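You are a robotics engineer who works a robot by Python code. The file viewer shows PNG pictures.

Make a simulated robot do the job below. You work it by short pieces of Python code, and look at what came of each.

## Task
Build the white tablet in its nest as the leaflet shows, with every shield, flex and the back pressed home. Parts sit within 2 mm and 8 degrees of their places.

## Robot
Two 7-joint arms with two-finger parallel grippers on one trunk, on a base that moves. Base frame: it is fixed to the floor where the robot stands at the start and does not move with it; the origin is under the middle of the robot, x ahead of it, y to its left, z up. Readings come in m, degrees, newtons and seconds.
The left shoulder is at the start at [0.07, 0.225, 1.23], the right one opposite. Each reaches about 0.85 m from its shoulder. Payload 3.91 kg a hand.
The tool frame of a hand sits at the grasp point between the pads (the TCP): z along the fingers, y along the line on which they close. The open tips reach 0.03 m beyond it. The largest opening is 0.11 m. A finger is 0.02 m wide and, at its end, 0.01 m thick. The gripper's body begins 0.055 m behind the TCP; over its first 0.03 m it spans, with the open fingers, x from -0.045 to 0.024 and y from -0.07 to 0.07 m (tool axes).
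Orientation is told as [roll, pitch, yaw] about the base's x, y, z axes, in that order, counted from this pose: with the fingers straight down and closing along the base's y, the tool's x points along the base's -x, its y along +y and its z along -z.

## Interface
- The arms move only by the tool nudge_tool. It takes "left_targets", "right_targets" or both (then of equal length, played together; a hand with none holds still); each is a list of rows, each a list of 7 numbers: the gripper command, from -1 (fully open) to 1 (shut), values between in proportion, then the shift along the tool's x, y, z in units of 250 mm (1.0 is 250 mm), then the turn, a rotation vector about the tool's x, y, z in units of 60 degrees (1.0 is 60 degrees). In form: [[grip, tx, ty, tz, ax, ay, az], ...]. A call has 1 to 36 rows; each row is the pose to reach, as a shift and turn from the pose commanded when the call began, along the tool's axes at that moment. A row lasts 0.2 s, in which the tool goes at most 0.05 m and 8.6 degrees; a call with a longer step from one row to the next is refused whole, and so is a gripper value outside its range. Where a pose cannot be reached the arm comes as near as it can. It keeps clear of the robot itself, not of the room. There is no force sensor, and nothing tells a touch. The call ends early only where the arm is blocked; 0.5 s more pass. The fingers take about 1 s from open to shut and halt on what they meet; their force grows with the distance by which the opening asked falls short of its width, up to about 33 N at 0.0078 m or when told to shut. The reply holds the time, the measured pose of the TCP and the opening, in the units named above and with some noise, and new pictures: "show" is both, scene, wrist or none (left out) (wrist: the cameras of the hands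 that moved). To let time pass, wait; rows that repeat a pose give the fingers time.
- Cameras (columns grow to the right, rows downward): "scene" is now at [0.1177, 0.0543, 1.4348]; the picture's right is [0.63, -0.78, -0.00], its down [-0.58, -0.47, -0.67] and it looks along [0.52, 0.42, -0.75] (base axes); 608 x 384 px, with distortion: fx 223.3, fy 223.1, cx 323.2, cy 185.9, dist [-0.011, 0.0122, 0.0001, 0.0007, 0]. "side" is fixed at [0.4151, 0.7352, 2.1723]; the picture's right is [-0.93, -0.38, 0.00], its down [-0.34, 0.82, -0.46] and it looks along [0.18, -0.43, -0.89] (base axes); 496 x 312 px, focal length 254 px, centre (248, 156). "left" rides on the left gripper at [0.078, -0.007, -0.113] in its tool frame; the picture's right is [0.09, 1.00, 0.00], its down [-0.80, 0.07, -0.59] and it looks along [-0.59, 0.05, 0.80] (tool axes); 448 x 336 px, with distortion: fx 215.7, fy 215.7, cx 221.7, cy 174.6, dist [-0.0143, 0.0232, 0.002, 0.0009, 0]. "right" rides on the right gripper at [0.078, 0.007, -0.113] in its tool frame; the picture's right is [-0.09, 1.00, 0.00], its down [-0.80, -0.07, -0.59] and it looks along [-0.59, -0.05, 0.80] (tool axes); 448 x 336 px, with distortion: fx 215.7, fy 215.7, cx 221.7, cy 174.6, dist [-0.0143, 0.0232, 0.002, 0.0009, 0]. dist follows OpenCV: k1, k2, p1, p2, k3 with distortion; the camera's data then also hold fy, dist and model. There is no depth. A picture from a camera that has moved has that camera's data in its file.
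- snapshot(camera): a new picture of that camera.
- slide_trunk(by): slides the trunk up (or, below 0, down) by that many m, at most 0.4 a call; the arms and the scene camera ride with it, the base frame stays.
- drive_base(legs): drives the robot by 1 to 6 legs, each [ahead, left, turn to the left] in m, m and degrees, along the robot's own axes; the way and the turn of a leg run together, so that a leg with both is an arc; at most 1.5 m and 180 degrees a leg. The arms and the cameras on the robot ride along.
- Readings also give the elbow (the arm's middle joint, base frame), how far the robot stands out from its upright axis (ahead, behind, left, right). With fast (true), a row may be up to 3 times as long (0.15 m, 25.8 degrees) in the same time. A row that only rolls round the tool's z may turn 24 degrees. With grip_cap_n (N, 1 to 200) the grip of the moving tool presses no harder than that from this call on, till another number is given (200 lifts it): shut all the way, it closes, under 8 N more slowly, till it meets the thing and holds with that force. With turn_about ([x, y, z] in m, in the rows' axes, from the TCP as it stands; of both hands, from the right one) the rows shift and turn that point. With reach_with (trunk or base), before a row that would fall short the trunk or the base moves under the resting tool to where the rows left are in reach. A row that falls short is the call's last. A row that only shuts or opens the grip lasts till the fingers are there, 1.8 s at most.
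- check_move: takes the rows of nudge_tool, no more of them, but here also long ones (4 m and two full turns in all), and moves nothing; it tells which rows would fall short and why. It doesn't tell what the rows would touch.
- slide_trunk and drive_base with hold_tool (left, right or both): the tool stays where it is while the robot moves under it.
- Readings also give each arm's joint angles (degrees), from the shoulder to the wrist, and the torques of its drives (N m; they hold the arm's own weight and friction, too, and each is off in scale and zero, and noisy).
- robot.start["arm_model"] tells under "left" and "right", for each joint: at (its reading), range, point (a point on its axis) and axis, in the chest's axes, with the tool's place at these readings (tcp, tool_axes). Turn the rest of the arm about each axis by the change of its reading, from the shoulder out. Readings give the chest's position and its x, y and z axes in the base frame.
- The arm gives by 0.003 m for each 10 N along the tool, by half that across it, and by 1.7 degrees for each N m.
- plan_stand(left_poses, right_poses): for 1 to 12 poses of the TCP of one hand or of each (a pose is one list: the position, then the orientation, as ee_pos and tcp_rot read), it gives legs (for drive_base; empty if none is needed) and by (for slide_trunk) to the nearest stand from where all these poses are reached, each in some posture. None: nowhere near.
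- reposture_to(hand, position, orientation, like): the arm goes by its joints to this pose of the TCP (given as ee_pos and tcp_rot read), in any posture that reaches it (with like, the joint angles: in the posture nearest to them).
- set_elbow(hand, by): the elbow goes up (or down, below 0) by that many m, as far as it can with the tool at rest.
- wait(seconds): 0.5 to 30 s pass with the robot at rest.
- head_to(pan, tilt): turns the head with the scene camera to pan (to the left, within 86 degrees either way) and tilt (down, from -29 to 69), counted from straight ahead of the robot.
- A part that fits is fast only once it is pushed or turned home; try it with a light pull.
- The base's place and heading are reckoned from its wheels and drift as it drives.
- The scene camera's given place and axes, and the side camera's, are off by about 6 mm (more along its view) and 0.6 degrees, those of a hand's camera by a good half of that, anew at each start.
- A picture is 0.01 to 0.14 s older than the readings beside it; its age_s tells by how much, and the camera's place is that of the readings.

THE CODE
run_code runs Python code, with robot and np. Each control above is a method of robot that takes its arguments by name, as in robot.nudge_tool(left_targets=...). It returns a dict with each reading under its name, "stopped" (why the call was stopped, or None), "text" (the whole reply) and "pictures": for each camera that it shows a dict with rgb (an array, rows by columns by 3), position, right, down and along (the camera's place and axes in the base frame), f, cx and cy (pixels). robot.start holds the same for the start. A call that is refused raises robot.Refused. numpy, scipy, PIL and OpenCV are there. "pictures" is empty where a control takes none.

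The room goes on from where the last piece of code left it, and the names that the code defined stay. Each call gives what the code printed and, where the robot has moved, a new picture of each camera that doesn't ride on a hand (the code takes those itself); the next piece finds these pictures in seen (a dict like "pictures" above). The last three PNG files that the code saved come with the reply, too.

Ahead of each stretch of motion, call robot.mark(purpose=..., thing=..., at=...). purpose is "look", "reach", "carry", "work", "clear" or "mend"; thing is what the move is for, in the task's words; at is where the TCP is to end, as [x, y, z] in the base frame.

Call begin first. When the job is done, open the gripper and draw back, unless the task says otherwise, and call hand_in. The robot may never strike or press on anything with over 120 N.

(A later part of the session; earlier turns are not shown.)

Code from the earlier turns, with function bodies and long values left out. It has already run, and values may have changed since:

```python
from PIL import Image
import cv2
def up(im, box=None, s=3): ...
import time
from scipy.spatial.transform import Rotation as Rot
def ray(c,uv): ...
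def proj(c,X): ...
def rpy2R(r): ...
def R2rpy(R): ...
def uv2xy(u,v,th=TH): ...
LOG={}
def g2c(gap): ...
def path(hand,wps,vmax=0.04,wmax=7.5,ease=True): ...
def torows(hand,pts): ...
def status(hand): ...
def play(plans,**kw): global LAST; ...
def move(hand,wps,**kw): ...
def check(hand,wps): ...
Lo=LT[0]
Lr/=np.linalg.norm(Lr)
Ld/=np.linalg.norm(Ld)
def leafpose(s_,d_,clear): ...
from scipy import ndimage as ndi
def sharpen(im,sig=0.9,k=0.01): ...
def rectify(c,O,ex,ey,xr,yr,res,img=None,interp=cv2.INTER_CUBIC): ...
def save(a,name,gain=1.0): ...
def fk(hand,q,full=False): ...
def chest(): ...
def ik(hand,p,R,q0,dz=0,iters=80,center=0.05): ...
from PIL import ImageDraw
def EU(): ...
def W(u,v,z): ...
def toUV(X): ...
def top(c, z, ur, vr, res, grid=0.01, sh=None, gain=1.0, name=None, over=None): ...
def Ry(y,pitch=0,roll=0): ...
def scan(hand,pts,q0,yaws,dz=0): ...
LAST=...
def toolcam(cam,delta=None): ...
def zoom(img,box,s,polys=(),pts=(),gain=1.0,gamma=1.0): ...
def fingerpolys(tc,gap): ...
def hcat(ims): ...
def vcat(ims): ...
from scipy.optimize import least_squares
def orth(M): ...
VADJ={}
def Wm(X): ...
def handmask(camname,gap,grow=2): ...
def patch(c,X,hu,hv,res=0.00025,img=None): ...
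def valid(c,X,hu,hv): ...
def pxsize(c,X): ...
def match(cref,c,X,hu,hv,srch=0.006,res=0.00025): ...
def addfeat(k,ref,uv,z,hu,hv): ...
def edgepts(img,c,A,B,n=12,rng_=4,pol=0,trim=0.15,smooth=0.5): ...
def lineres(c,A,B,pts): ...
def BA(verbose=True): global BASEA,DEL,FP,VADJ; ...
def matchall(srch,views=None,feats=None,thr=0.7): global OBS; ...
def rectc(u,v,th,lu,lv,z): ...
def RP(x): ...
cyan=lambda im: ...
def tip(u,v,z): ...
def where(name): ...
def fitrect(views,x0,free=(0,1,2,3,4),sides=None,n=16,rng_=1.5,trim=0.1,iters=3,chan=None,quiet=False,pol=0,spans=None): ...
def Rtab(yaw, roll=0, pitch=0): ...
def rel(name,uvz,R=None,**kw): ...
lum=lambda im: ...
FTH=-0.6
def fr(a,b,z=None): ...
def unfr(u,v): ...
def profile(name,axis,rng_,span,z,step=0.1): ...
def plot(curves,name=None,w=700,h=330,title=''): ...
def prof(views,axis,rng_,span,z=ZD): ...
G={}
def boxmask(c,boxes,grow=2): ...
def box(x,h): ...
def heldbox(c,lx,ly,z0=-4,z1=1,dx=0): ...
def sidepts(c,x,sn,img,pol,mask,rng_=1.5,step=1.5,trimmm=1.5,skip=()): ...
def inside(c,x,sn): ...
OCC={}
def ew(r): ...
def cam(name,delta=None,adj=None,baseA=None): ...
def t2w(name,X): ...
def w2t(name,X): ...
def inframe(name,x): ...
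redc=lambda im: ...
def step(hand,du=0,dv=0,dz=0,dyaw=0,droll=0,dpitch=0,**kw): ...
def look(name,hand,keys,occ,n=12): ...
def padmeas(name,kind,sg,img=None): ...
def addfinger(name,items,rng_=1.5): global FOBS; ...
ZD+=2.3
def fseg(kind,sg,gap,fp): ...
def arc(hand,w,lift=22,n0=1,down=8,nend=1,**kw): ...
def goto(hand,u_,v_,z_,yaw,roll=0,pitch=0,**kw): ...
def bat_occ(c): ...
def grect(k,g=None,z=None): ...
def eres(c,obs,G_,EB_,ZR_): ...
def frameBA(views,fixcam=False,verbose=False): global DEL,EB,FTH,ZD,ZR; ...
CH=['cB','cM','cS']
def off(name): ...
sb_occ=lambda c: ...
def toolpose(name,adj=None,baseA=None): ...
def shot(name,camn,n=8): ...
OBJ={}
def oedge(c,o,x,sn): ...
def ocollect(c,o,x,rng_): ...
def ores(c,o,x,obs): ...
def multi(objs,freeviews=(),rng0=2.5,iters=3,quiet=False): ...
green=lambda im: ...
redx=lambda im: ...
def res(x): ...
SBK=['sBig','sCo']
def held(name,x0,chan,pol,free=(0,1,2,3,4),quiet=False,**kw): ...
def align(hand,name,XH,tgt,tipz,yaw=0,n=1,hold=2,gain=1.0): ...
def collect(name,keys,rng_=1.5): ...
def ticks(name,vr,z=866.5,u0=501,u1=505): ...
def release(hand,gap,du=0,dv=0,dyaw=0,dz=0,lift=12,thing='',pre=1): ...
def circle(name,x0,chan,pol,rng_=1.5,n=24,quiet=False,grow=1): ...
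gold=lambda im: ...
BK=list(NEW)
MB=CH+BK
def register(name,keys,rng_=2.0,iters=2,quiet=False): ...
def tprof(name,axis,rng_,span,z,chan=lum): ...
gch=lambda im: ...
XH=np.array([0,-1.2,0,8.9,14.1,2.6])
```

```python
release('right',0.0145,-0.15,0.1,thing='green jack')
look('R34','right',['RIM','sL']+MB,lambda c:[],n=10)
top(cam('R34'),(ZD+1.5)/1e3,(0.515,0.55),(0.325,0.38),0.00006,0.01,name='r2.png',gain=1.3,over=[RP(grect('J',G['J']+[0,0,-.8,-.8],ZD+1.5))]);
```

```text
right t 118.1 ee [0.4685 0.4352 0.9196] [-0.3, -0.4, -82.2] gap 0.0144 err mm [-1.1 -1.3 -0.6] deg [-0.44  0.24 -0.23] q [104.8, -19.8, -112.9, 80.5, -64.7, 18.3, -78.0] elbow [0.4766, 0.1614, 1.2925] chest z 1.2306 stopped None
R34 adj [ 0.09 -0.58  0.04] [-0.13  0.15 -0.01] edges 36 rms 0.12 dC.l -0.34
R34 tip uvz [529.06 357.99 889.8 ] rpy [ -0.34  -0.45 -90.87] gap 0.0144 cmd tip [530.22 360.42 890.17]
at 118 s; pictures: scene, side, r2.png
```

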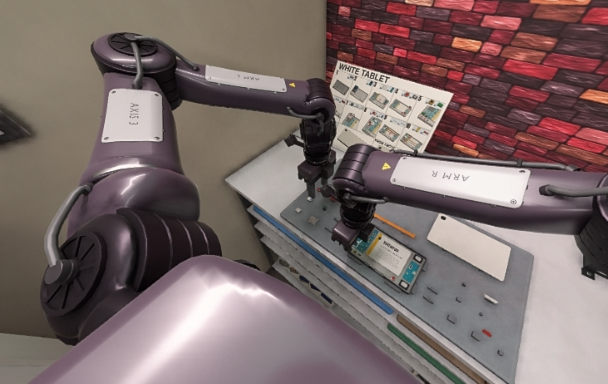

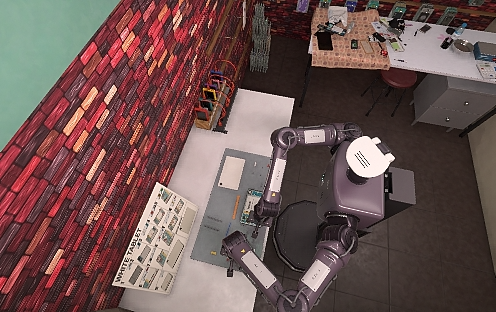

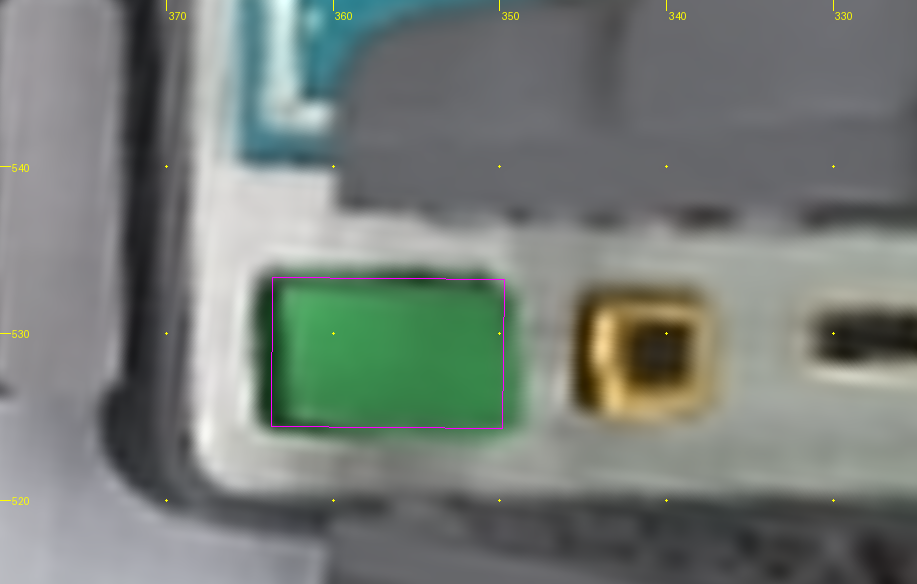

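```python
shot('R34b','right',24);VADJ['R34b']=VADJ['R34'].copy();OCC['R34b']=OCC['R34'];register('R34b',['RIM','sL']+MB)
J=fr(*G['J'][:2]);print(J,G['J'])
z=ZD+1.5
vcat([plot([tprof('R34b','u',(520,538),sp,z,gch)[:2]+(str(sp),) for sp in[(360,362),(355,357),(350.5,352.5)]],w=900,h=300),
plot([tprof('R34b','v',(345,369),sp,z,gch)[:2]+(str(sp),) for sp in[(525,526.5),(527.5,529),(530,531.5)]],w=900,h=300),
zoom(LOG['R34b']['rgbf'],(200,112,245,158),14,gain=1.2)]).save('r.png')
```

```text
R34b adj [ 0.09 -0.58  0.03] [-0.13  0.15 -0.01] edges 36 rms 0.12 dC.l -0.35
[528.83626115 356.73833221] [-43.91265726  80.33346235   9.73732455  14.68606053]
at 118 s; pictures: r.png
```

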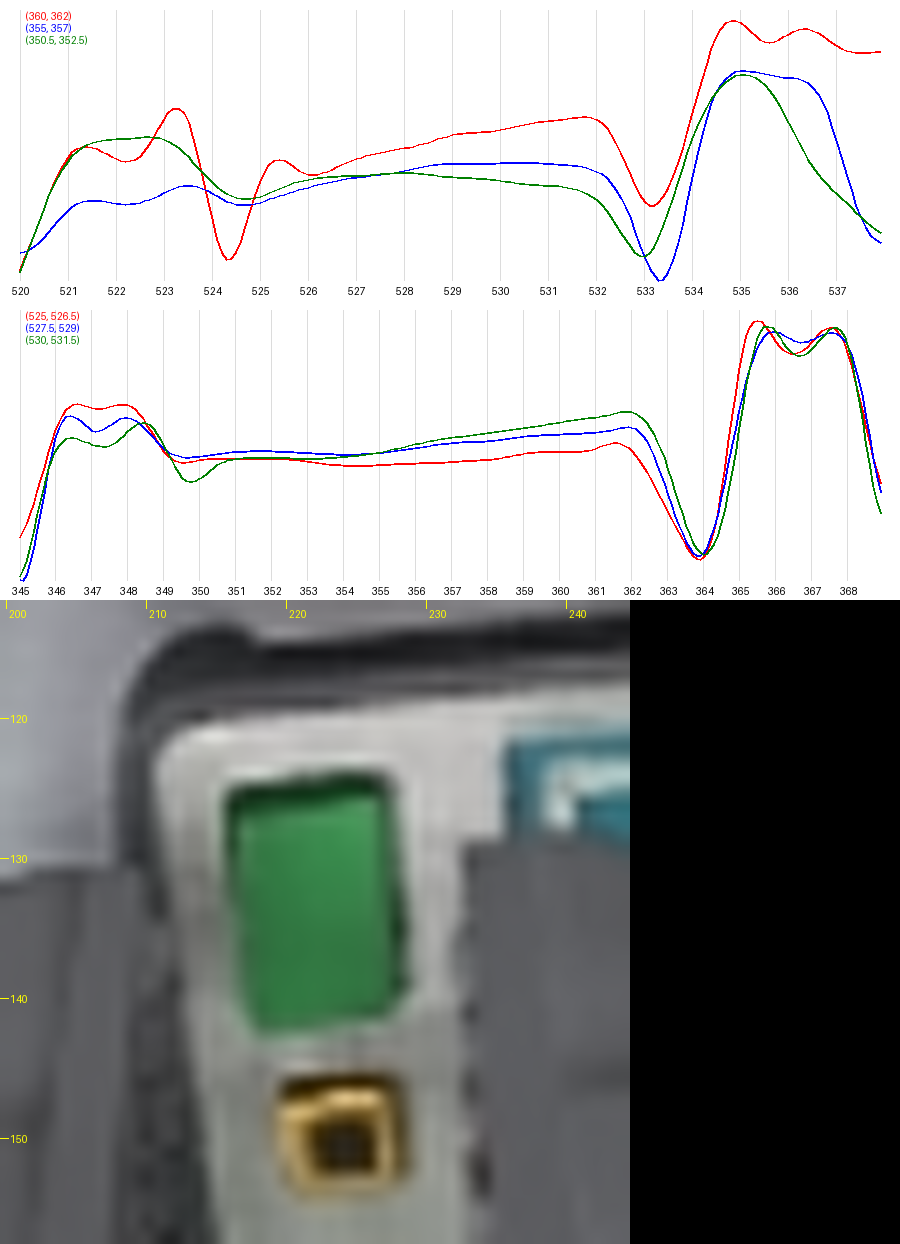

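```python
def fgo(hand,a,b,z,yaw,o,**kw):
    t=fr(a,b);return goto(hand,t[0]+o[0],t[1]+o[1],ZD+z+o[2],yaw+FTH,**kw)
o=np.array([1.4,2.4,0.5])
robot.mark(purpose='mend',thing='green jack',at=list(tip(*fr(-38,80.5),ZD+1.5)))
move('right',[fgo('right',-40,80.5,8,-90,o,g=1.0,gnow=True,n=2),fgo('right',-40,80.5,4.5,-90,o),fgo('right',-40,80.5,3.0,-90,o,hold=1),fgo('right',-37.5,80.5,2.0,-90,o,n=3),fgo('right',-37.5,80.5,0.6,-90,o,n=1,hold=1)],grip_cap_n=15)
print(LAST['right_joint torques'])
move('right',[fgo('right',-40,80.5,9,-90,o),fgo('right',-43.9,80.5,17,-90,o,g=g2c(0.016),gnow=True,hold=1)])
look('R35','right',['RIM','sL']+MB,lambda c:[],n=16)
z=ZD+1.5
vcat([plot([tprof('R35','u',(520,538),sp,z,gch)[:2]+(str(sp),) for sp in[(360,362),(355,357),(350.5,352.5)]],w=900,h=220),
plot([tprof('R35','v',(345,369),sp,z,gch)[:2]+(str(sp),) for sp in[(525,526.5),(527.5,529),(530,531.5)]],w=900,h=220),
top(cam('R35'),z/1e3,(0.518,0.543),(0.325,0.375),0.00006,0.01,gain=1.3,over=[RP(grect('J',G['J']+[0,0,-.8,-.6],z))])]).save('r.png')
```

```text
right t 120.2 ee [0.4745 0.4333 0.905 ] [-0.2, 0.0, -81.8] gap 0.0001 err mm [-1.6 -3.   1.1] deg [-0.03  0.2   0.03] q [103.2, -20.1, -114.9, 79.0, -63.2, 17.5, -79.4] elbow [0.4774, 0.1626, 1.2863] chest z 1.231 stopped None
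[11.42, 3.75, 4.02, -2.64, -0.14, -0.24, 0.01]
right t 121.4 ee [0.4688 0.4321 0.9203] [-0.3, -0.1, -81.8] gap 0.0164 err mm [-1.  -3.3  0. ] deg [-0.14  0.28  0.03] q [104.9, -19.3, -112.9, 81.0, -64.5, 18.2, -78.4] elbow [0.479, 0.1596, 1.2952] chest z 1.2301 stopped None
R35 adj [ 0.75 -0.16  0.38] [-0.21  0.23  0.09] edges 37 rms 0.11 
R35 tip uvz [529.17 356.45 890.14] rpy [ -0.45  -0.35 -90.39] gap 0.0164 cmd tip [530.25 359.3  890.27]
at 121 s; pictures: scene, side, r.png
```

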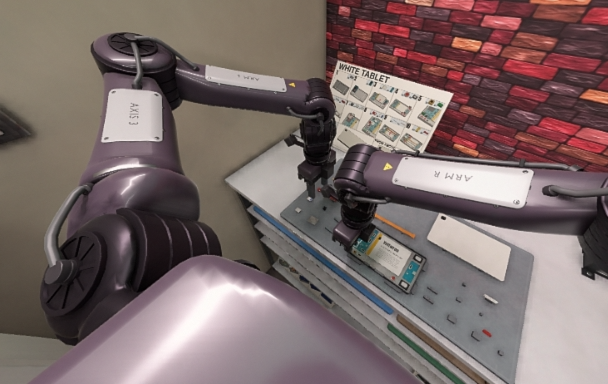

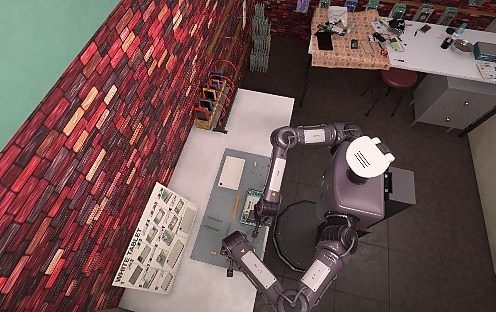

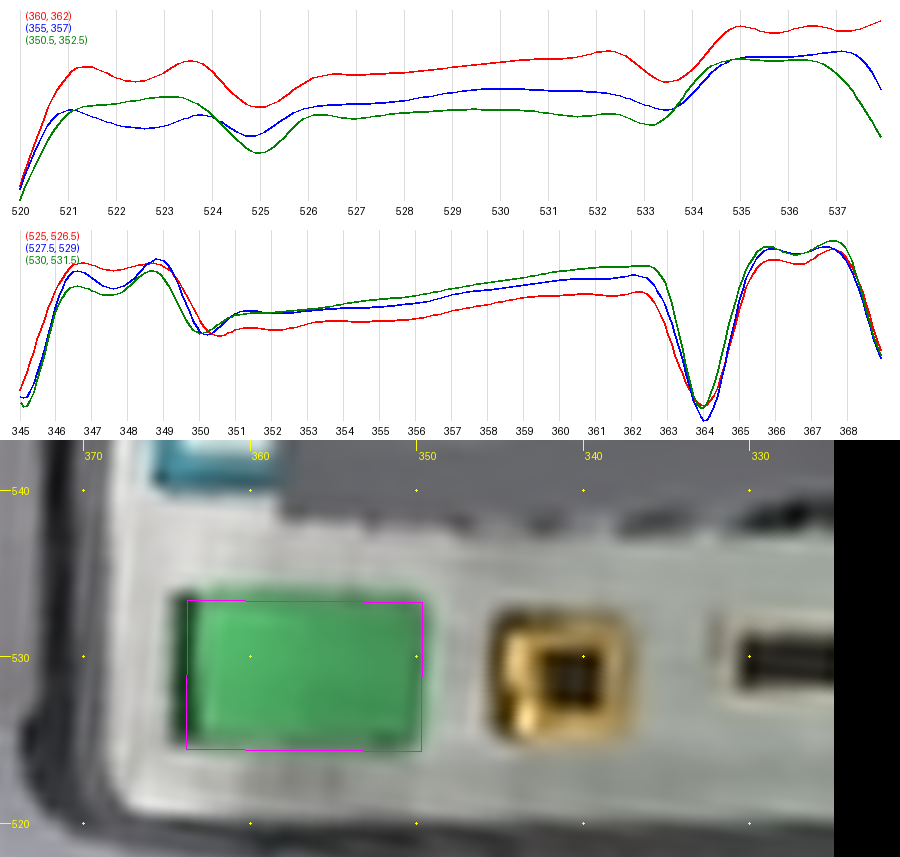

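```python
for v in['R22','R18']: register(v,['RIM','gN','gF']+SBK,quiet=True)
register('L13',['B','S','SF','SN','RIM'],quiet=True)
ims=[]
for v in['R1','R27','R35','L18']:
    im=top(cam(v),ZD/1e3,(0.511,0.531),(0.24,0.315),0.00006,0.005,gain=1.2);ImageDraw.Draw(im).text((60,30),v+str((toUV(cam(v)['position'])*1e3).round()),fill='red');ims.append(im)
vcat(ims).save('r.png')
ims=[]
for v,z,ur,vr in[('R3',.877,(0.612,0.632),(0.012,0.048)),('R23',.877,(0.612,0.632),(0.012,0.048)),('R15',.870,(0.540,0.560),(0.002,0.038)),('R3',.870,(0.540,0.560),(0.002,0.038)),('R24',.877,(0.612,0.632),(0.012,0.048)),('R17',.870,(0.540,0.560),(0.002,0.038))]:
    im=top(cam(v),z,ur,vr,0.00006,0.005);ImageDraw.Draw(im).text((60,30),v+str((toUV(cam(v)['position'])*1e3).round()),fill='red');ims.append(im)
vcat([hcat(ims[:2]),hcat(ims[2:4]),hcat(ims[4:])]).save('r2.png')
```

```text
at 121 s; pictures: r.png, r2.png
```

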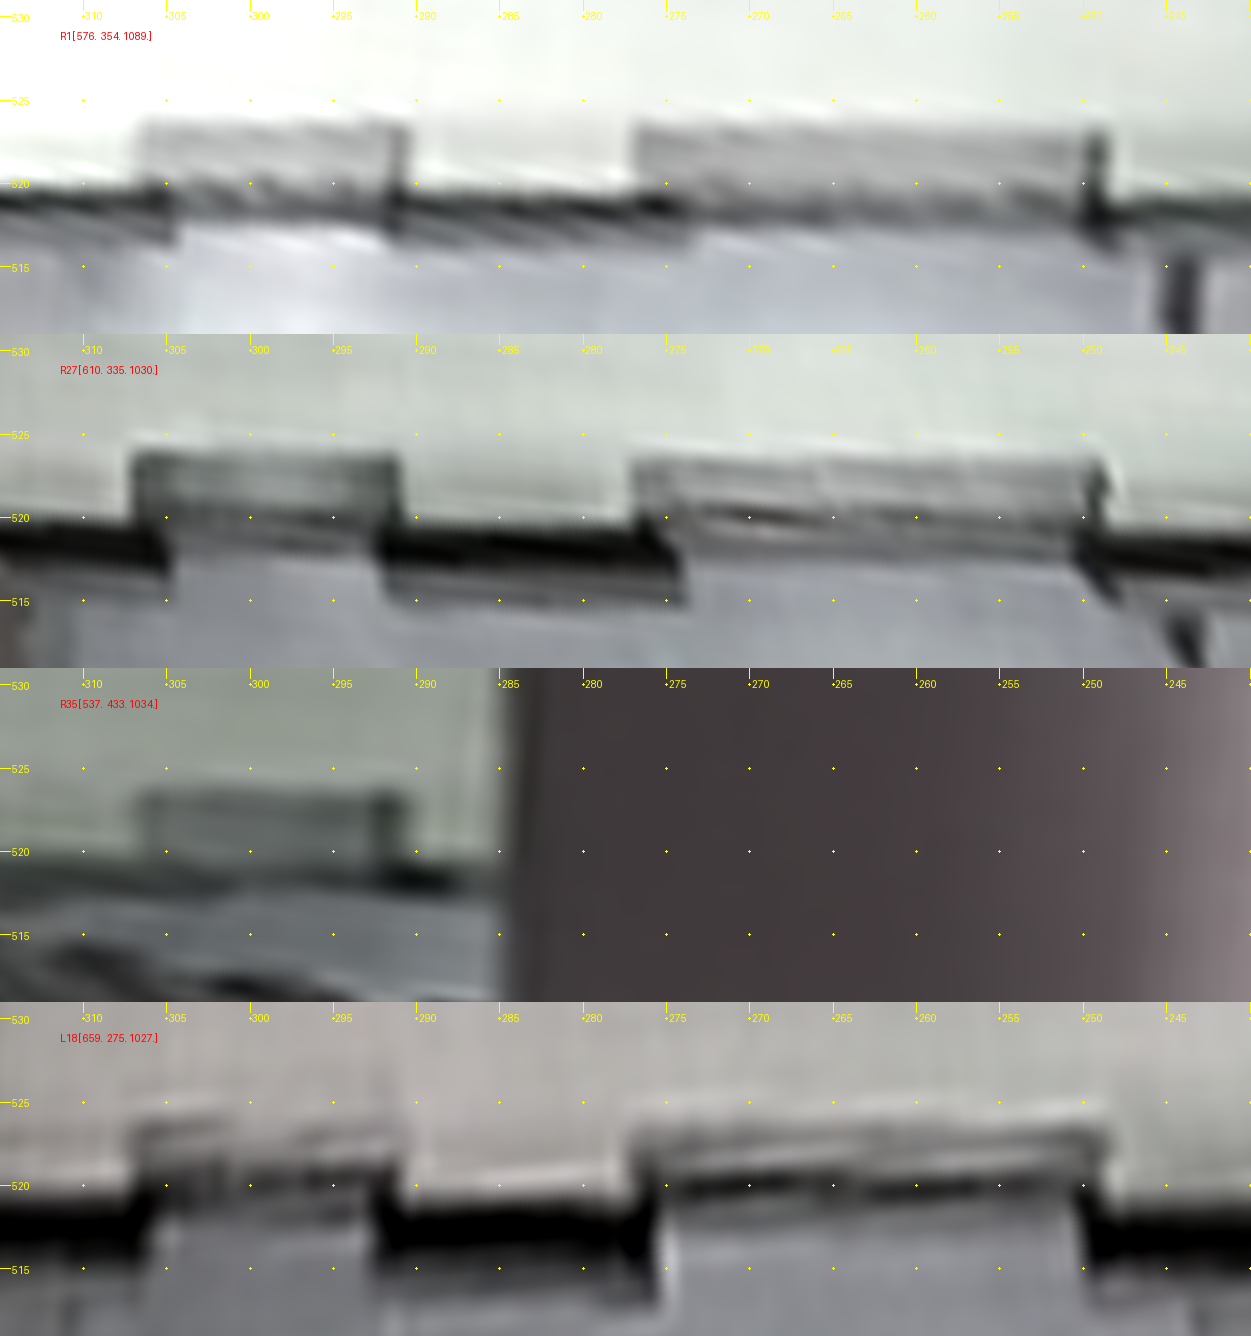

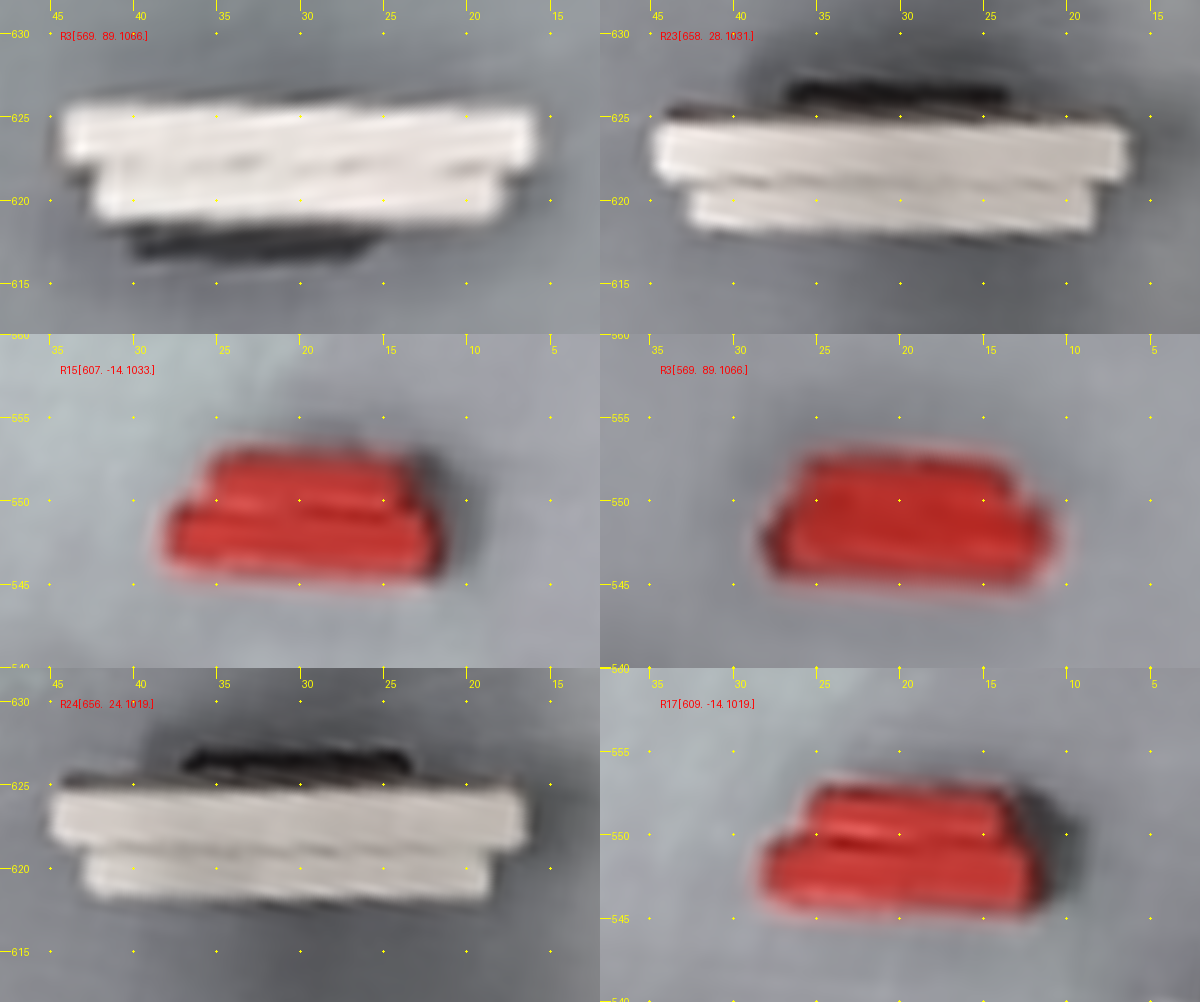

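```python
o=np.array([1.5,2.4,-0.2])
robot.mark(purpose='reach',thing='white key',at=list(tip(621.8,30.5,876.5)))
move('right',arc('right',goto('right',621.8+o[0],30.5+o[1],887+o[2],-90,g=g2c(0.015)),lift=10),grip_cap_n=200)
shot('R36','right',20);where('R36')
ims=[]
for v,z,ur,vr in[('R36',.8786,(0.612,0.632),(0.010,0.052)),('R36',.871,(0.538,0.558),(0.0,0.036))]:
    ims.append(top(cam(v),z,ur,vr,0.00006,0.005))
p=LOG['leaf1'];a=rectify(p,Lo,Lr,Ld,(0.055,0.105),(0.121,0.14),0.00005,sharpen(p['rgbf'],0.7,0.02),cv2.INTER_LANCZOS4)
vcat([hcat(ims),hcat([zoom(LOG['R36']['rgbf'],(205,105,245,160),10),zoom(LOG['R36']['rgbf'],(105,125,150,170),12)]),Image.fromarray(np.clip(a*1.2,0,255).astype(np.uint8))]).save('r.png')
```

```text
right t 124.7 ee [0.6093 0.1237 0.9171] [-0.5, -0.1, -81.2] gap 0.0164 err mm [-1.9 -3.1  0.3] deg [-0.17  0.48  0.1 ] q [112.7, 32.4, -129.3, 105.4, -59.8, 11.7, -110.9] elbow [0.4906, -0.1041, 1.3215] chest z 1.2303 stopped None
R36 tip uvz [620.9   30.25 886.26] rpy [ -0.31  -0.12 -89.92] gap 0.0164 cmd tip [623.3  32.9 886.8]
at 125 s; pictures: scene, side, r.png
```

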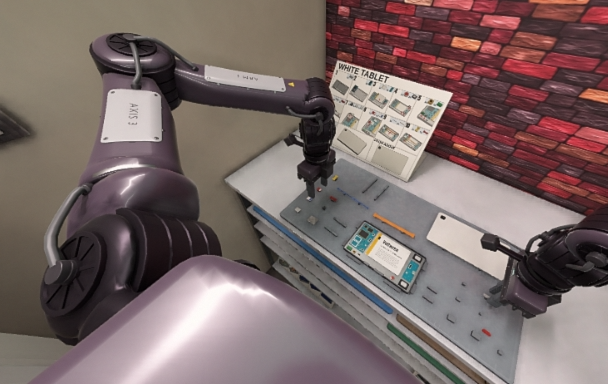

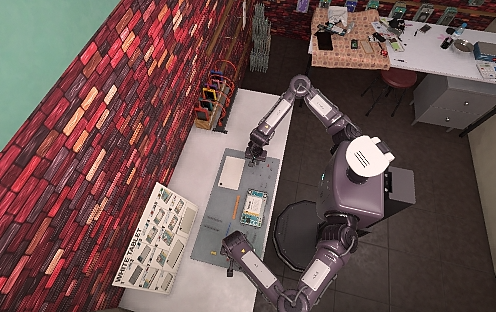

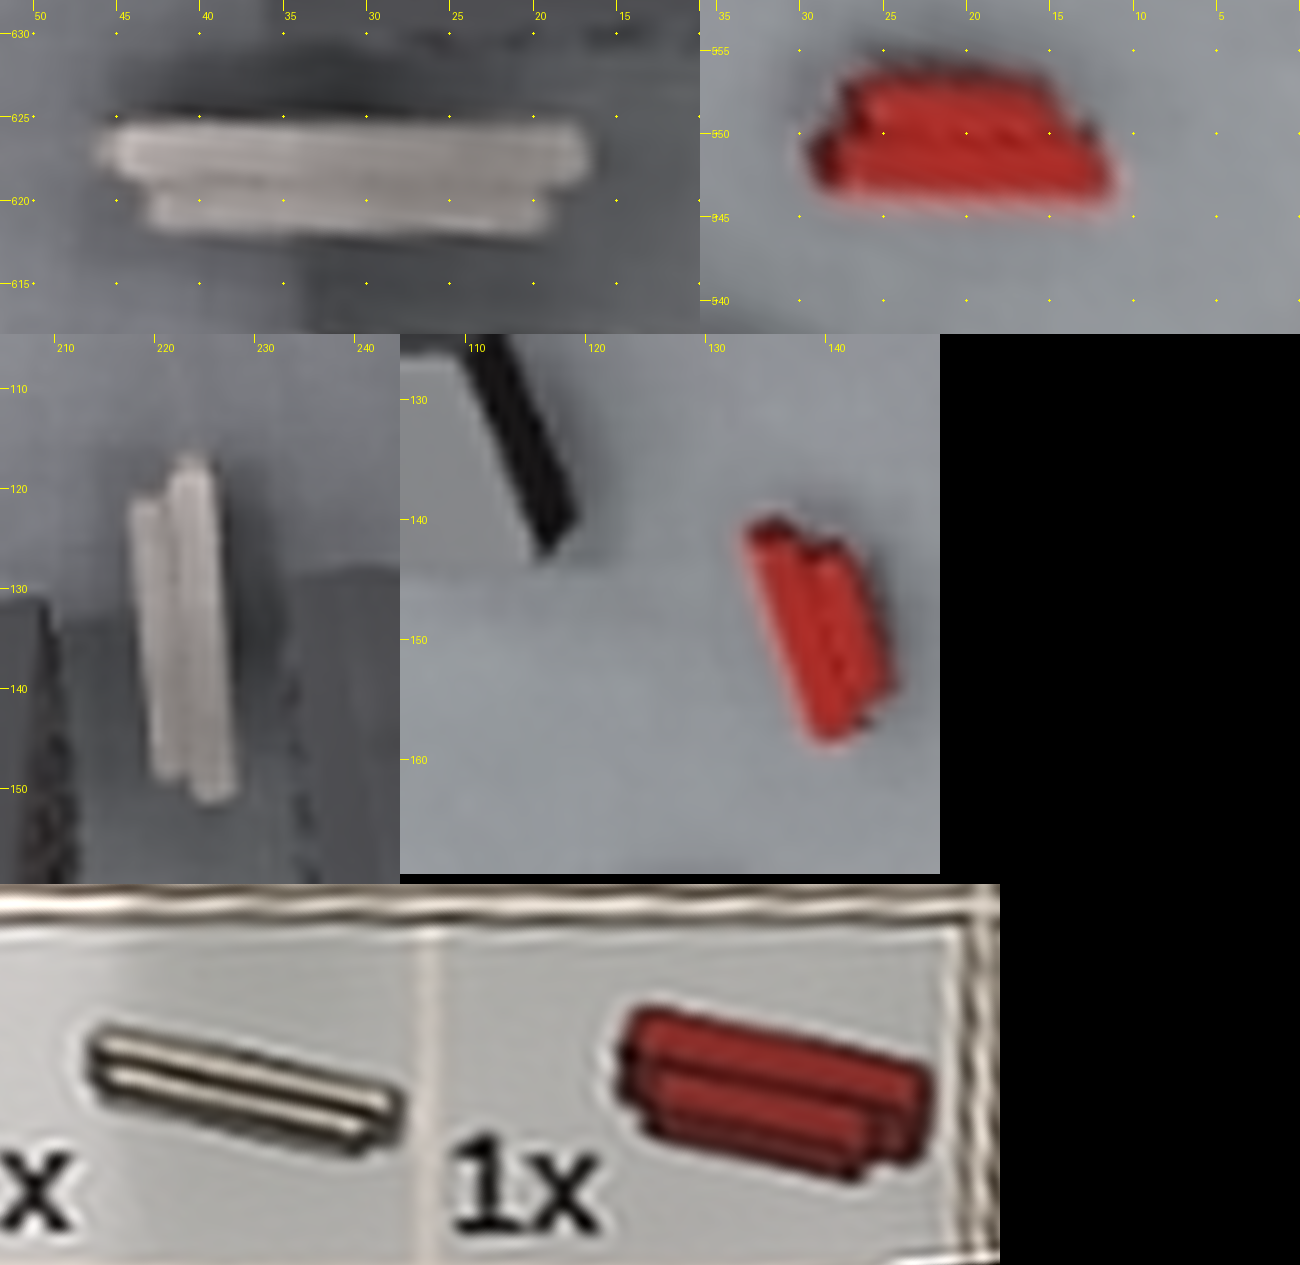

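```python
def raycast(c,boxes,Rw,t,roi,ss=4):
    x0,y0,x1,y1=roi;key=(c['name'],roi,ss)
    if key not in RC:
        xs=x0-.5+(np.arange((x1-x0)*ss)+.5)/ss;ys=y0-.5+(np.arange((y1-y0)*ss)+.5)/ss
        RC[key]=(toUV(ray(c,np.stack(np.meshgrid(xs,ys),-1).reshape(-1,2))),toUV(c['position'])*1e3,(len(ys),len(xs)))
    d,o_,shp=RC[key];d=d@Rw;o_=(o_-t)@Rw;best=np.full(len(d),1e9);N=np.zeros((len(d),3));ID=np.full(len(d),-1)
    for bi,(lo,hi) in enumerate(boxes):
        t0=(np.array(lo)-o_)/d;t1=(np.array(hi)-o_)/d;tn=np.minimum(t0,t1);ax=tn.argmax(1);te=tn.max(1);hit=(te<np.maximum(t0,t1).min(1))&(te<best)
        best[hit]=te[hit];n=np.zeros((hit.sum(),3));n[np.arange(hit.sum()),ax[hit]]=-np.sign(d[hit,ax[hit]]);N[hit]=n;ID[hit]=bi
    return (best<1e8).reshape(shp),(N@Rw.T).reshape(*shp,3),ID.reshape(shp)
RC={}
def keyboxes(L,dims):
    wf,wb,h,st,sb=dims
    return [((-wf,-L/2,0),(0,L/2,h)),((0,-L/2+2,sb),(wb,L/2-2,h-st))]
def keyfit(views,L,x,free,zrest,show=False):
    # x: u,v,yaw,roll,z, dims ; per view small shifts
    rois={}
    for v in views:
        c=cam(v);q=proj(c,Wm(np.array([[x[0]+a,x[1]+b,z] for a in(-7,7) for b in(-L/2-4,L/2+4) for z in(zrest or x[4],(zrest or x[4])+5)])/1e3));lo=np.floor(q.min(0)).astype(int);hi=np.ceil(q.max(0)).astype(int);rois[v]=(lo[0],lo[1],hi[0],hi[1])
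    x=np.r_[x,np.zeros(2*len(views))];free=list(free)+list(range(10,len(x)))
    def res(y,ret=False):
        p=x.copy();p[free]=y;B=keyboxes(L,p[5:10]);Rw=Rot.from_euler('ZY',[p[2],p[3]],degrees=True).as_matrix()
        cs=np.array([[a,b,z] for lo,hi in B for a in(lo[0],hi[0]) for b in(lo[1],hi[1]) for z in(lo[2],hi[2])])@Rw.T
        t=np.array([p[0]-(cs[:,0].min()+cs[:,0].max())/2,p[1],(zrest or p[4])-cs[:,2].min()]);r=[];ims=[]
        for i,v in enumerate(views):
            c=cam(v);roi=rois[v];cov,N,_=raycast(c,B,Rw,t+[p[10+2*i],p[11+2*i],0],roi)
            def bl(a,s): return ndi.gaussian_filter(a.astype(np.float32),s*4).reshape(roi[3]-roi[1],4,-1,4).mean((1,3)).ravel()
            img=c['rgbf'][roi[1]:roi[3],roi[0]:roi[2]];h,w=img.shape[:2];yy,xx=np.mgrid[:h,:w];Y=lum(img);ok=handmask(c['cam'],c['gap'],1)[roi[1]:roi[3],roi[0]:roi[2]].ravel()==0
            nz=np.clip(N[...,2],0,1)*cov;out=[]
            for tgt,s in((Y,.4),(img[...,0]-Y,.8)):
                A=np.c_[bl(cov,s),bl(nz,s),bl(cov,2.5),np.ones(h*w),xx.ravel(),yy.ravel()];co=np.linalg.lstsq(A[ok],tgt.ravel()[ok],rcond=None)[0];r.append((A@co-tgt.ravel())[ok]);out.append((A@co).reshape(h,w))
            ims.append(np.c_[Y,out[0]])
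        r=np.concatenate(r+[p[10:]*20])
        return (r,ims) if ret else r
    y=x[free].copy();steps=np.array([1.5 if i in(2,3) else .15 for i in free])
    def jac(y): return np.stack([(res(y+e)-res(y-e))/(2*s) for e,s in zip(np.diag(steps),steps)],1)
    s_=least_squares(res,y,jac=jac,max_nfev=8);x[free]=s_.x
    r,ims=res(s_.x,True);print(x[:10].round(2),'rms %.2f'%np.sqrt((r**2).mean()),x[10:].round(1));return x[:10],ims
t=time.time()
xw,imw=keyfit(['R3','R23','R36'],28,np.array([621.5,30.6,180,0,874.3,3.4,3.2,4.3,0.4,1.5]),(0,1,2,4,5,6,7,8),None)
VR=['R3','R15','R17','R36'];outs=[]
for yaw,roll in((-2,0),(-2,22),(178,180),(178,187)):
    xr,ims=keyfit(VR,16,np.array([549.5,20,yaw,roll,0,3.4,3.2,4.3,0.4,1.5]),(0,1,2),867.3);outs.append(ims)
print(time.time()-t)
```

```text
[621.63  30.73 179.8    0.   866.47   3.43   3.06  12.26   0.38   1.5 ] rms 9.95 [ 0.1 -0.1  0.2 -0.1 -0.3  0.2]
[549.45  19.56   0.08   0.     0.     3.4    3.2    4.3    0.4    1.5 ] rms 7.77 [-0.4 -0.1  0.1 -0.2  0.1 -0.3  0.3  0.6]
[549.01  19.58  -0.61  22.     0.     3.4    3.2    4.3    0.4    1.5 ] rms 8.38 [-0.2 -0.   0.  -0.2  0.  -0.2  0.2  0.4]
[549.34  19.49 179.79 180.     0.     3.4    3.2    4.3    0.4    1.5 ] rms 8.27 [-0.4 -0.2  0.1 -0.1  0.1 -0.1  0.2  0.4]
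[549.49  19.56 179.69 187.     0.     3.4    3.2    4.3    0.4    1.5 ] rms 8.25 [-0.4 -0.   0.1 -0.2  0.1 -0.3  0.2  0.5]
84.28004336357117
at 125 s; pictures: none, as the robot has not moved
```

```python
OBJ['wk']=dict(x=np.array([621.6,30.7,-0.2,6.5,28,878.7]),chan=lum,pol=1,sides=['far','near'],trim=3)
multi({'wk':(['R36'],(0,2,3))});x=OBJ['wk']['x']
move('right',[rel('R36',[x[0],30.9,876.4],Rtab(-90+x[2]),g=g2c(0.0125),v=0.006,hold=1)])
shot('R37','right',8);X,_=where('R37')
y=held('R37',[0,0,0,6.5,28,878.7-X[2]],lum,1,sides=['far','near'],trim=3,grow=0,free=(0,2,3))
plot([tprof('T:R37','v',(-17,18),sp,2.3)[:2]+(str(sp),) for sp in[(y[0]+1,y[0]+2.4),(y[0]-2.4,y[0]-1)]],w=1100,h=260).save('r.png')
```

```text
wk [621.35, 30.7, -0.43, 6.51, 28.0, 878.7] R36[f0.00 n0.01]
right t 125.7 ee [0.6102 0.1252 0.9065] [0.0, 0.0, -81.7] gap 0.013 err mm [-1.1 -2.2 -0.4] deg [-0.17  0.29  0.11] q [111.4, 32.2, -129.5, 105.1, -58.8, 10.4, -110.5] elbow [0.4975, -0.0985, 1.3146] chest z 1.2303 stopped None
R37 tip uvz [621.97  31.49 876.95] rpy [  0.08   0.04 -90.46] gap 0.013 cmd tip [623.75  33.55 876.94]
_ [0.18, 0.0, 0.09, 6.46, 28.0, 1.75] T:R37[f-0.00 n0.00]
at 126 s; pictures: scene, side, r.png
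```

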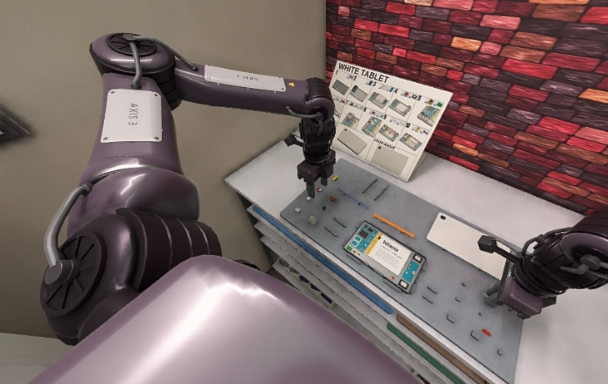

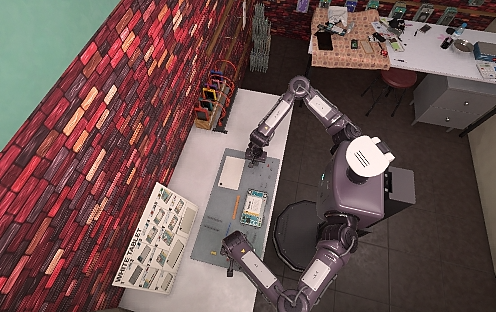

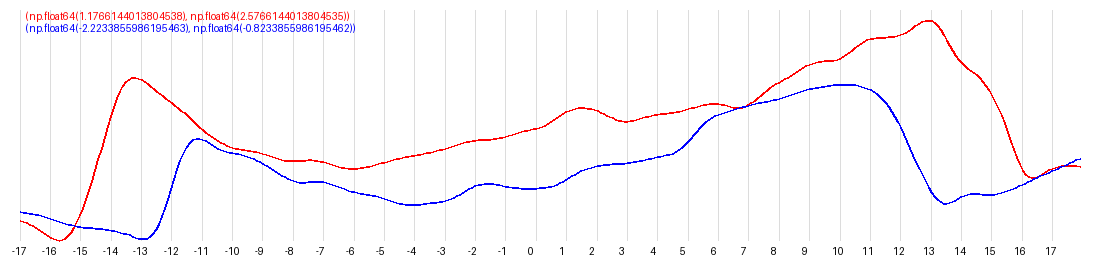

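```python
print(where('R37'), off('R37'))
print(list(LOG.keys())[-20:])
```

```text
R37 tip uvz [621.97  31.49 876.95] rpy [  0.08   0.04 -90.46] gap 0.013 cmd tip [623.75  33.55 876.94]
(array([621.97153187,  31.48610707, 876.94987462]), array([  0.07913296,   0.0372465 , -90.46358753])) [ 1.77916244  2.06511006 -0.00796208]
['R19', 'R20', 'R21', 'R22', 'R23', 'R24', 'R25', 'R26', 'R27', 'R28', 'R29', 'R30', 'R31', 'R32', 'R33', 'R34', 'R34b', 'R35', 'R36', 'R37']
at 126 s; pictures: none, as the robot has not moved
```

```python
c=cam('R37')
up(np.clip(c['rgbf'],0,255).astype(np.uint8),None,2).save('a.png')
top(c,0.8787,(0.595,0.65),(0.005,0.06),0.00008,name='b.png')
import os
print([f for f in os.listdir('.') if f.endswith('png')])
print(OCC, G.keys())
```

```text
['r.png', 'l2.png', 'a.png', 's.png', 'l.png', 'r2.png', 'side.png', 'b.png']
{'L5': <function <lambda> at 0x7fe365074220>, 'L6': <function <lambda> at 0x7fe365047420>, 'L7': <function <lambda> at 0x7fe3650af560>, 'L8': <function <lambda> at 0x7fe3650aede0>, 'L9': <function <lambda> at 0x7fe3650747c0>, 'L13': <function bat_occ at 0x7fe3650d5f80>, 'L14': <function bat_occ at 0x7fe3650d5f80>, 'L15': <function bat_occ at 0x7fe3650d5f80>, 'L16': <function bat_occ at 0x7fe3650d5f80>, 'L17': <function bat_occ at 0x7fe3650d5f80>, 'L18': <function <lambda> at 0x7fe365077560>, 'R6': <function <lambda> at 0x7fe365077600>, 'R7': <function <lambda> at 0x7fe365077600>, 'R8': <function <lambda> at 0x7fe365047ce0>, 'R11': <function <lambda> at 0x7fe3650ac900>, 'R12': <function <lambda> at 0x7fe3650ac900>, 'R13': <function <lambda> at 0x7fe3650ac900>, 'R14': <function <lambda> at 0x7fe3650a6480>, 'L23': <function <lambda> at 0x7fe363ee5ee0>, 'L24': <function <lambda> at 0x7fe363ee5ee0>, 'L25': <function <lambda> at 0x7fe363f2bd80>,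 'R18': <function <lambda> at 0x7fe363f458a0>, 'R19': <function <lambda> at 0x7fe363f458a0>, 'R20': <function <lambda> at 0x7fe363f458a0>, 'R21': <function <lambda> at 0x7fe363f458a0>, 'R22': <function <lambda> at 0x7fe363f29a80>, 'R25': <function <lambda> at 0x7fe363f09bc0>, 'R26': <function <lambda> at 0x7fe363f09bc0>, 'R27': <function <lambda> at 0x7fe363f28540>, 'R30': <function <lambda> at 0x7fe363ebbc40>, 'R31': <function <lambda> at 0x7fe363ebbc40>, 'R32': <function <lambda> at 0x7fe363ebbc40>, 'R33': <function <lambda> at 0x7fe363ebbc40>, 'R34': <function <lambda> at 0x7fe3650d4fe0>, 'R34b': <function <lambda> at 0x7fe3650d4fe0>, 'R35': <function <lambda> at 0x7fe363f29940>} dict_keys(['M', 'B', 'SF', 'S', 'SN', 'J', 'X', 'RIM', 'cB', 'cM', 'cS', 'sBig', 'sCo', 'gN', 'gF', 'b1', 'b2', 'bCo', 'b4', 'dC', 'kF', 'kN', 'sL'])
at 126 s; pictures: a.png, b.png
```

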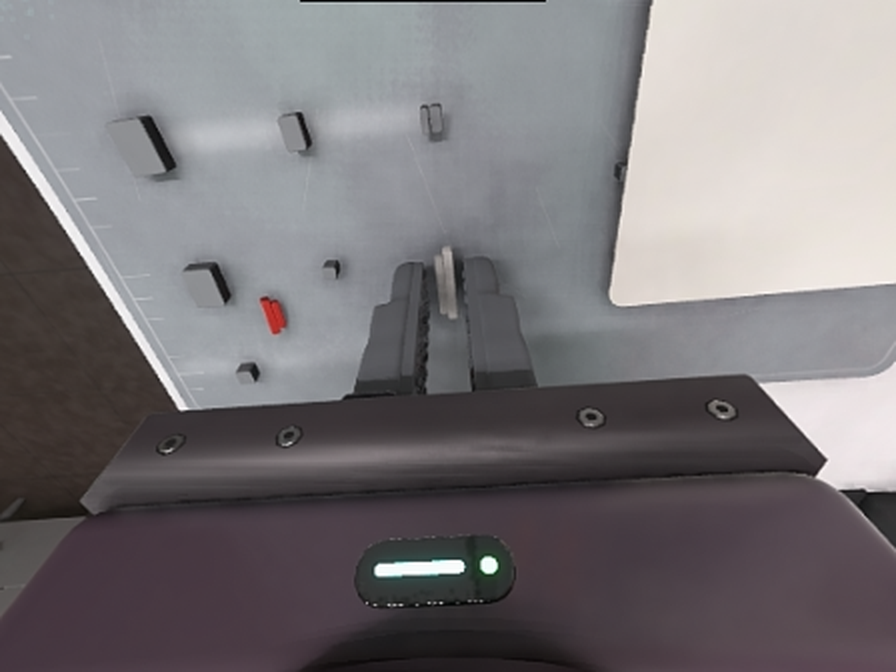

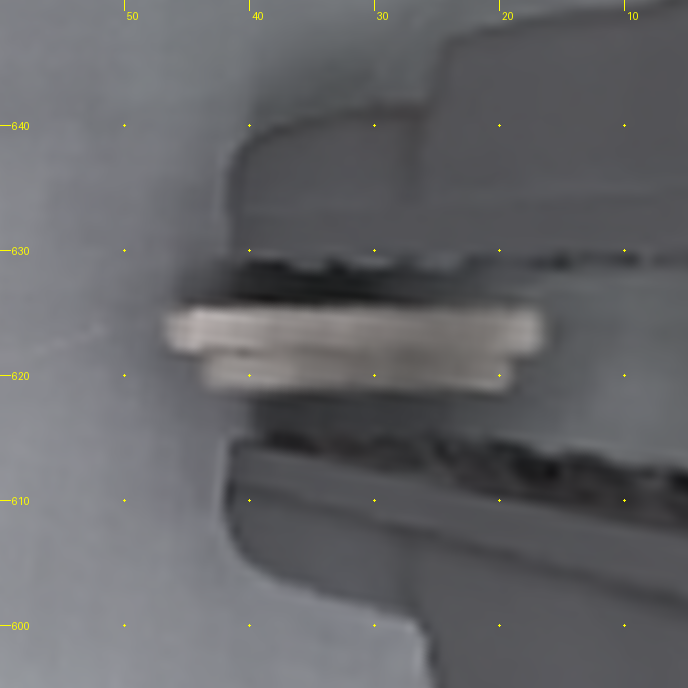

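```python
robot.mark(purpose='reach',thing='white volume key',at=list(tip(622,31.5,876.5)))
move('right',[step('right',0,0,-0.5),dict(g=1.0)],grip_cap_n=8)
shot('R38','right',8);where('R38')
print({k:G[k].round(2) for k in G})
```

```text
right t 127.1 ee [0.6101 0.1257 0.9064] [-0.1, -0.1, -81.7] gap 0.0064 err mm [-1.2 -1.7 -0. ] deg [-0.28  0.37  0.11] q [111.3, 32.1, -129.6, 104.9, -58.8, 10.5, -110.6] elbow [0.4929, -0.0997, 1.3147] chest z 1.2303 stopped None
R38 tip uvz [622.28  31.72 876.4 ] rpy [ -0.01   0.01 -90.43] gap 0.0064 cmd tip [623.75  33.55 876.44]
{'M': array([ 9.23, 66.37, 85.  , 44.82]), 'B': array([ 9.16, -7.71, 80.79, 96.69]), 'SF': array([ 43.17, -75.62,  16.84,  22.71]), 'S': array([  1.13, -75.59,  56.7 ,  22.77]), 'SN': array([-40.9 , -75.56,  16.87,  22.7 ]), 'J': array([-43.91,  80.33,   9.74,  14.69]), 'X': array([-43.88,  64.21,   7.63,   7.84]), 'RIM': array([  1.1 ,   0.36, 107.5 , 185.42]), 'cB': array([17.44, 72.72, 20.62, 24.58]), 'cM': array([40.35, 64.7 , 11.69, 14.68]), 'cS': array([42.32, 80.69,  7.68,  7.64]), 'sBig': array([ 11.4 , -69.43,   9.9 ,   2.79]), 'sCo': array([ -8.7 , -69.33,   1.93,   1.83]), 'gN': array([-40.55, -75.23,  10.08,  14.11]), 'gF': array([ 42.95, -75.46,  10.23,  14.26]), 'b1': array([33.41, 49.81,  7.11,  2.99]), 'b2': array([11.47, 49.84,  9.84,  2.93]), 'bCo': array([-8.34, 49.85,  1.83,  1.79]), 'b4': array([-25.29,  50.82,   2.72,   6.77]), 'dC': array([-42.61,  50.34,   2.91,   6.75]), 'kF': array([-5.48, 77.73, 11.54, 15.44]), 'kN': array([-22.5 ,  77.71,  12.63,  15.59]), 'sL': array([-44.  ,  64.73,   3.86,   3.79])}
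at 127 s; pictures: scene, side
```

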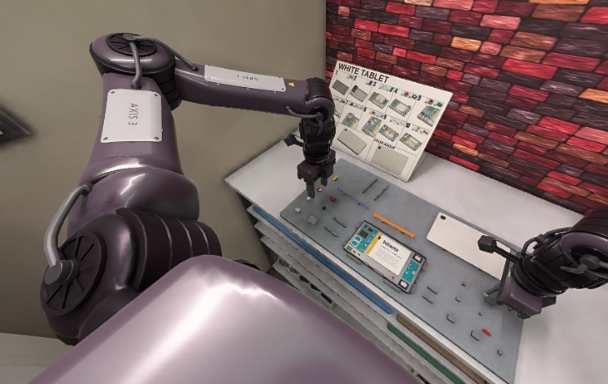

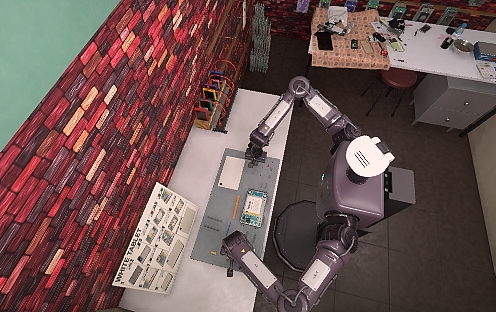

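```python
c=cam('T:R38')
a=top(c,0.0023,(-0.02,0.02),(-0.025,0.025),0.00007,grid=0.005,gain=1.3)
c=cam('T:R37')
b=top(c,0.0023,(-0.02,0.02),(-0.025,0.025),0.00007,grid=0.005,gain=1.3)
hcat([a,b]).save('a.png')
print(CH,BK,SBK)
```

```text
['cB', 'cM', 'cS'] ['b1', 'b2', 'bCo', 'b4', 'dC', 'kF', 'kN'] ['sBig', 'sCo']
at 127 s; pictures: a.png
```

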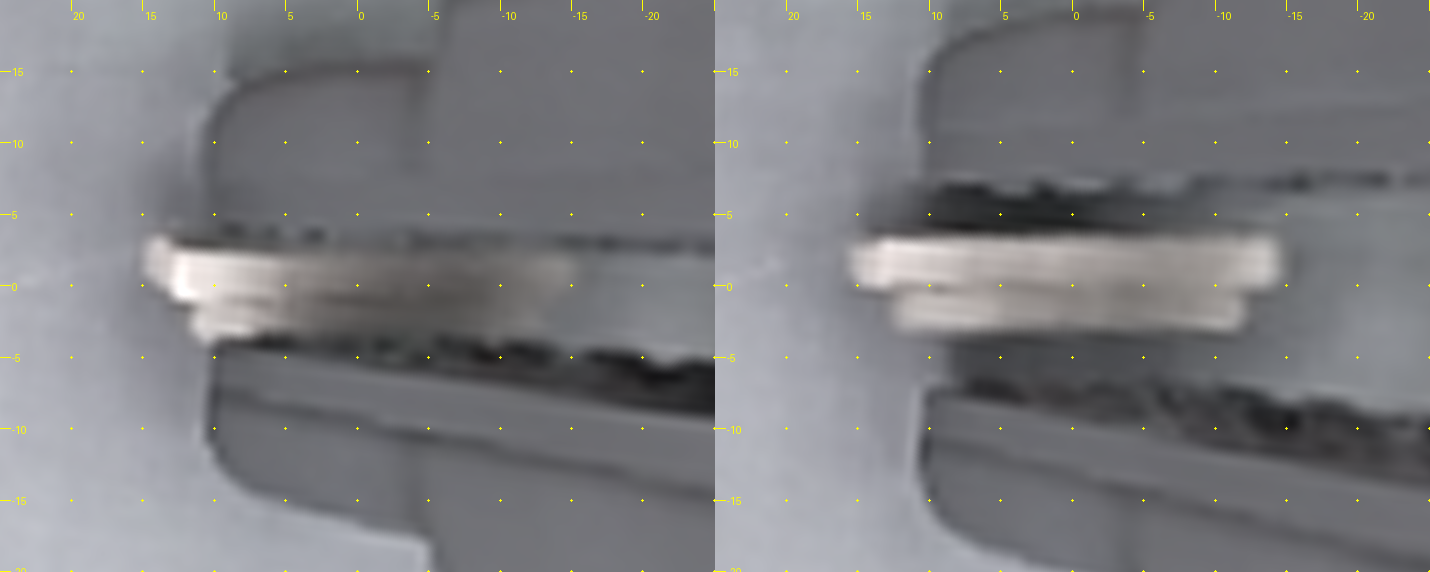

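```python
for n in ['R30','R31','R32','R33','R34','R35','R36']: print(n,where(n)[0].round(1),off(n).round(2))
o=off('R38')
w=goto('right',520.6+o[0],263.0+o[1],ZD+10,-90+FTH)
robot.mark(purpose='carry',thing='white volume key',at=list(tip(520.3,262.8,ZD+0.8)))
move('right',arc('right',w,lift=20))
look('R39','right',['RIM','sL']+MB,lambda c:[heldbox(c,30,8,-3,3)],n=16)
c=cam('R39');up(np.clip(c['rgbf'],0,255).astype(np.uint8),None,2).save('a.png')
a=top(cam('T:R39'),0.0023,(-0.02,0.02),(-0.025,0.025),0.00007,grid=0.005,gain=1.0,name='b.png')
```

```text
R30 tip uvz [528.42 357.63 879.49] rpy [ -0.05  -0.41 -90.37] gap 0.0086 cmd tip [530.48 359.82 880.89]
R30 [528.4 357.6 879.5] [2.06 2.19 1.4 ]
R31 tip uvz [529.29 358.38 878.96] rpy [ -0.06  -0.35 -90.38] gap 0.0086 cmd tip [530.77 360.02 879.37]
R31 [529.3 358.4 879. ] [1.49 1.64 0.41]
R32 tip uvz [529.03 356.99 876.79] rpy [ -0.13  -0.4  -90.37] gap 0.0086 cmd tip [530.47 359.72 877.97]
R32 [529.  357.  876.8] [1.45 2.73 1.18]
R33 tip uvz [529.33 357.49 877.24] rpy [ -0.13  -0.47 -90.39] gap 0.0086 cmd tip [530.37 360.32 878.17]
R33 [529.3 357.5 877.2] [1.05 2.83 0.93]
R34 tip uvz [529.06 357.99 889.8 ] rpy [ -0.34  -0.45 -90.87] gap 0.0144 cmd tip [530.22 360.42 890.17]
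R34 [529.1 358.  889.8] [1.16 2.44 0.37]
R35 tip uvz [529.17 356.45 890.14] rpy [ -0.45  -0.35 -90.39] gap 0.0164 cmd tip [530.25 359.3  890.27]
R35 [529.2 356.5 890.1] [1.08 2.85 0.13]
R36 tip uvz [620.9   30.25 886.26] rpy [ -0.31  -0.12 -89.92] gap 0.0164 cmd tip [623.3  32.9 886.8]
R36 [620.9  30.2 886.3] [2.4  2.65 0.54]
right t 129.8 ee [0.4743 0.3392 0.9138] [-0.1, -0.1, -81.7] gap 0.0064 err mm [-1.7 -1.5  1. ] deg [-0.11  0.08  0.13] q [103.7, -1.6, -112.2, 101.2, -65.3, 9.1, -77.9] elbow [0.513, 0.0756, 1.294] chest z 1.2305 stopped None
R39 adj [-0.37 -0.08  0.17] [0.01 0.56 0.1 ] edges 30 rms 0.20 sL.n 0.32 bCo.n -0.47 b4.n -0.40 dC.l -0.44
R39 tip uvz [520.1  263.27 884.12] rpy [ -0.57  -0.04 -90.32] gap 0.0064 cmd tip [522.07 264.83 882.77]
at 130 s; pictures: scene, side, a.png, b.png
```

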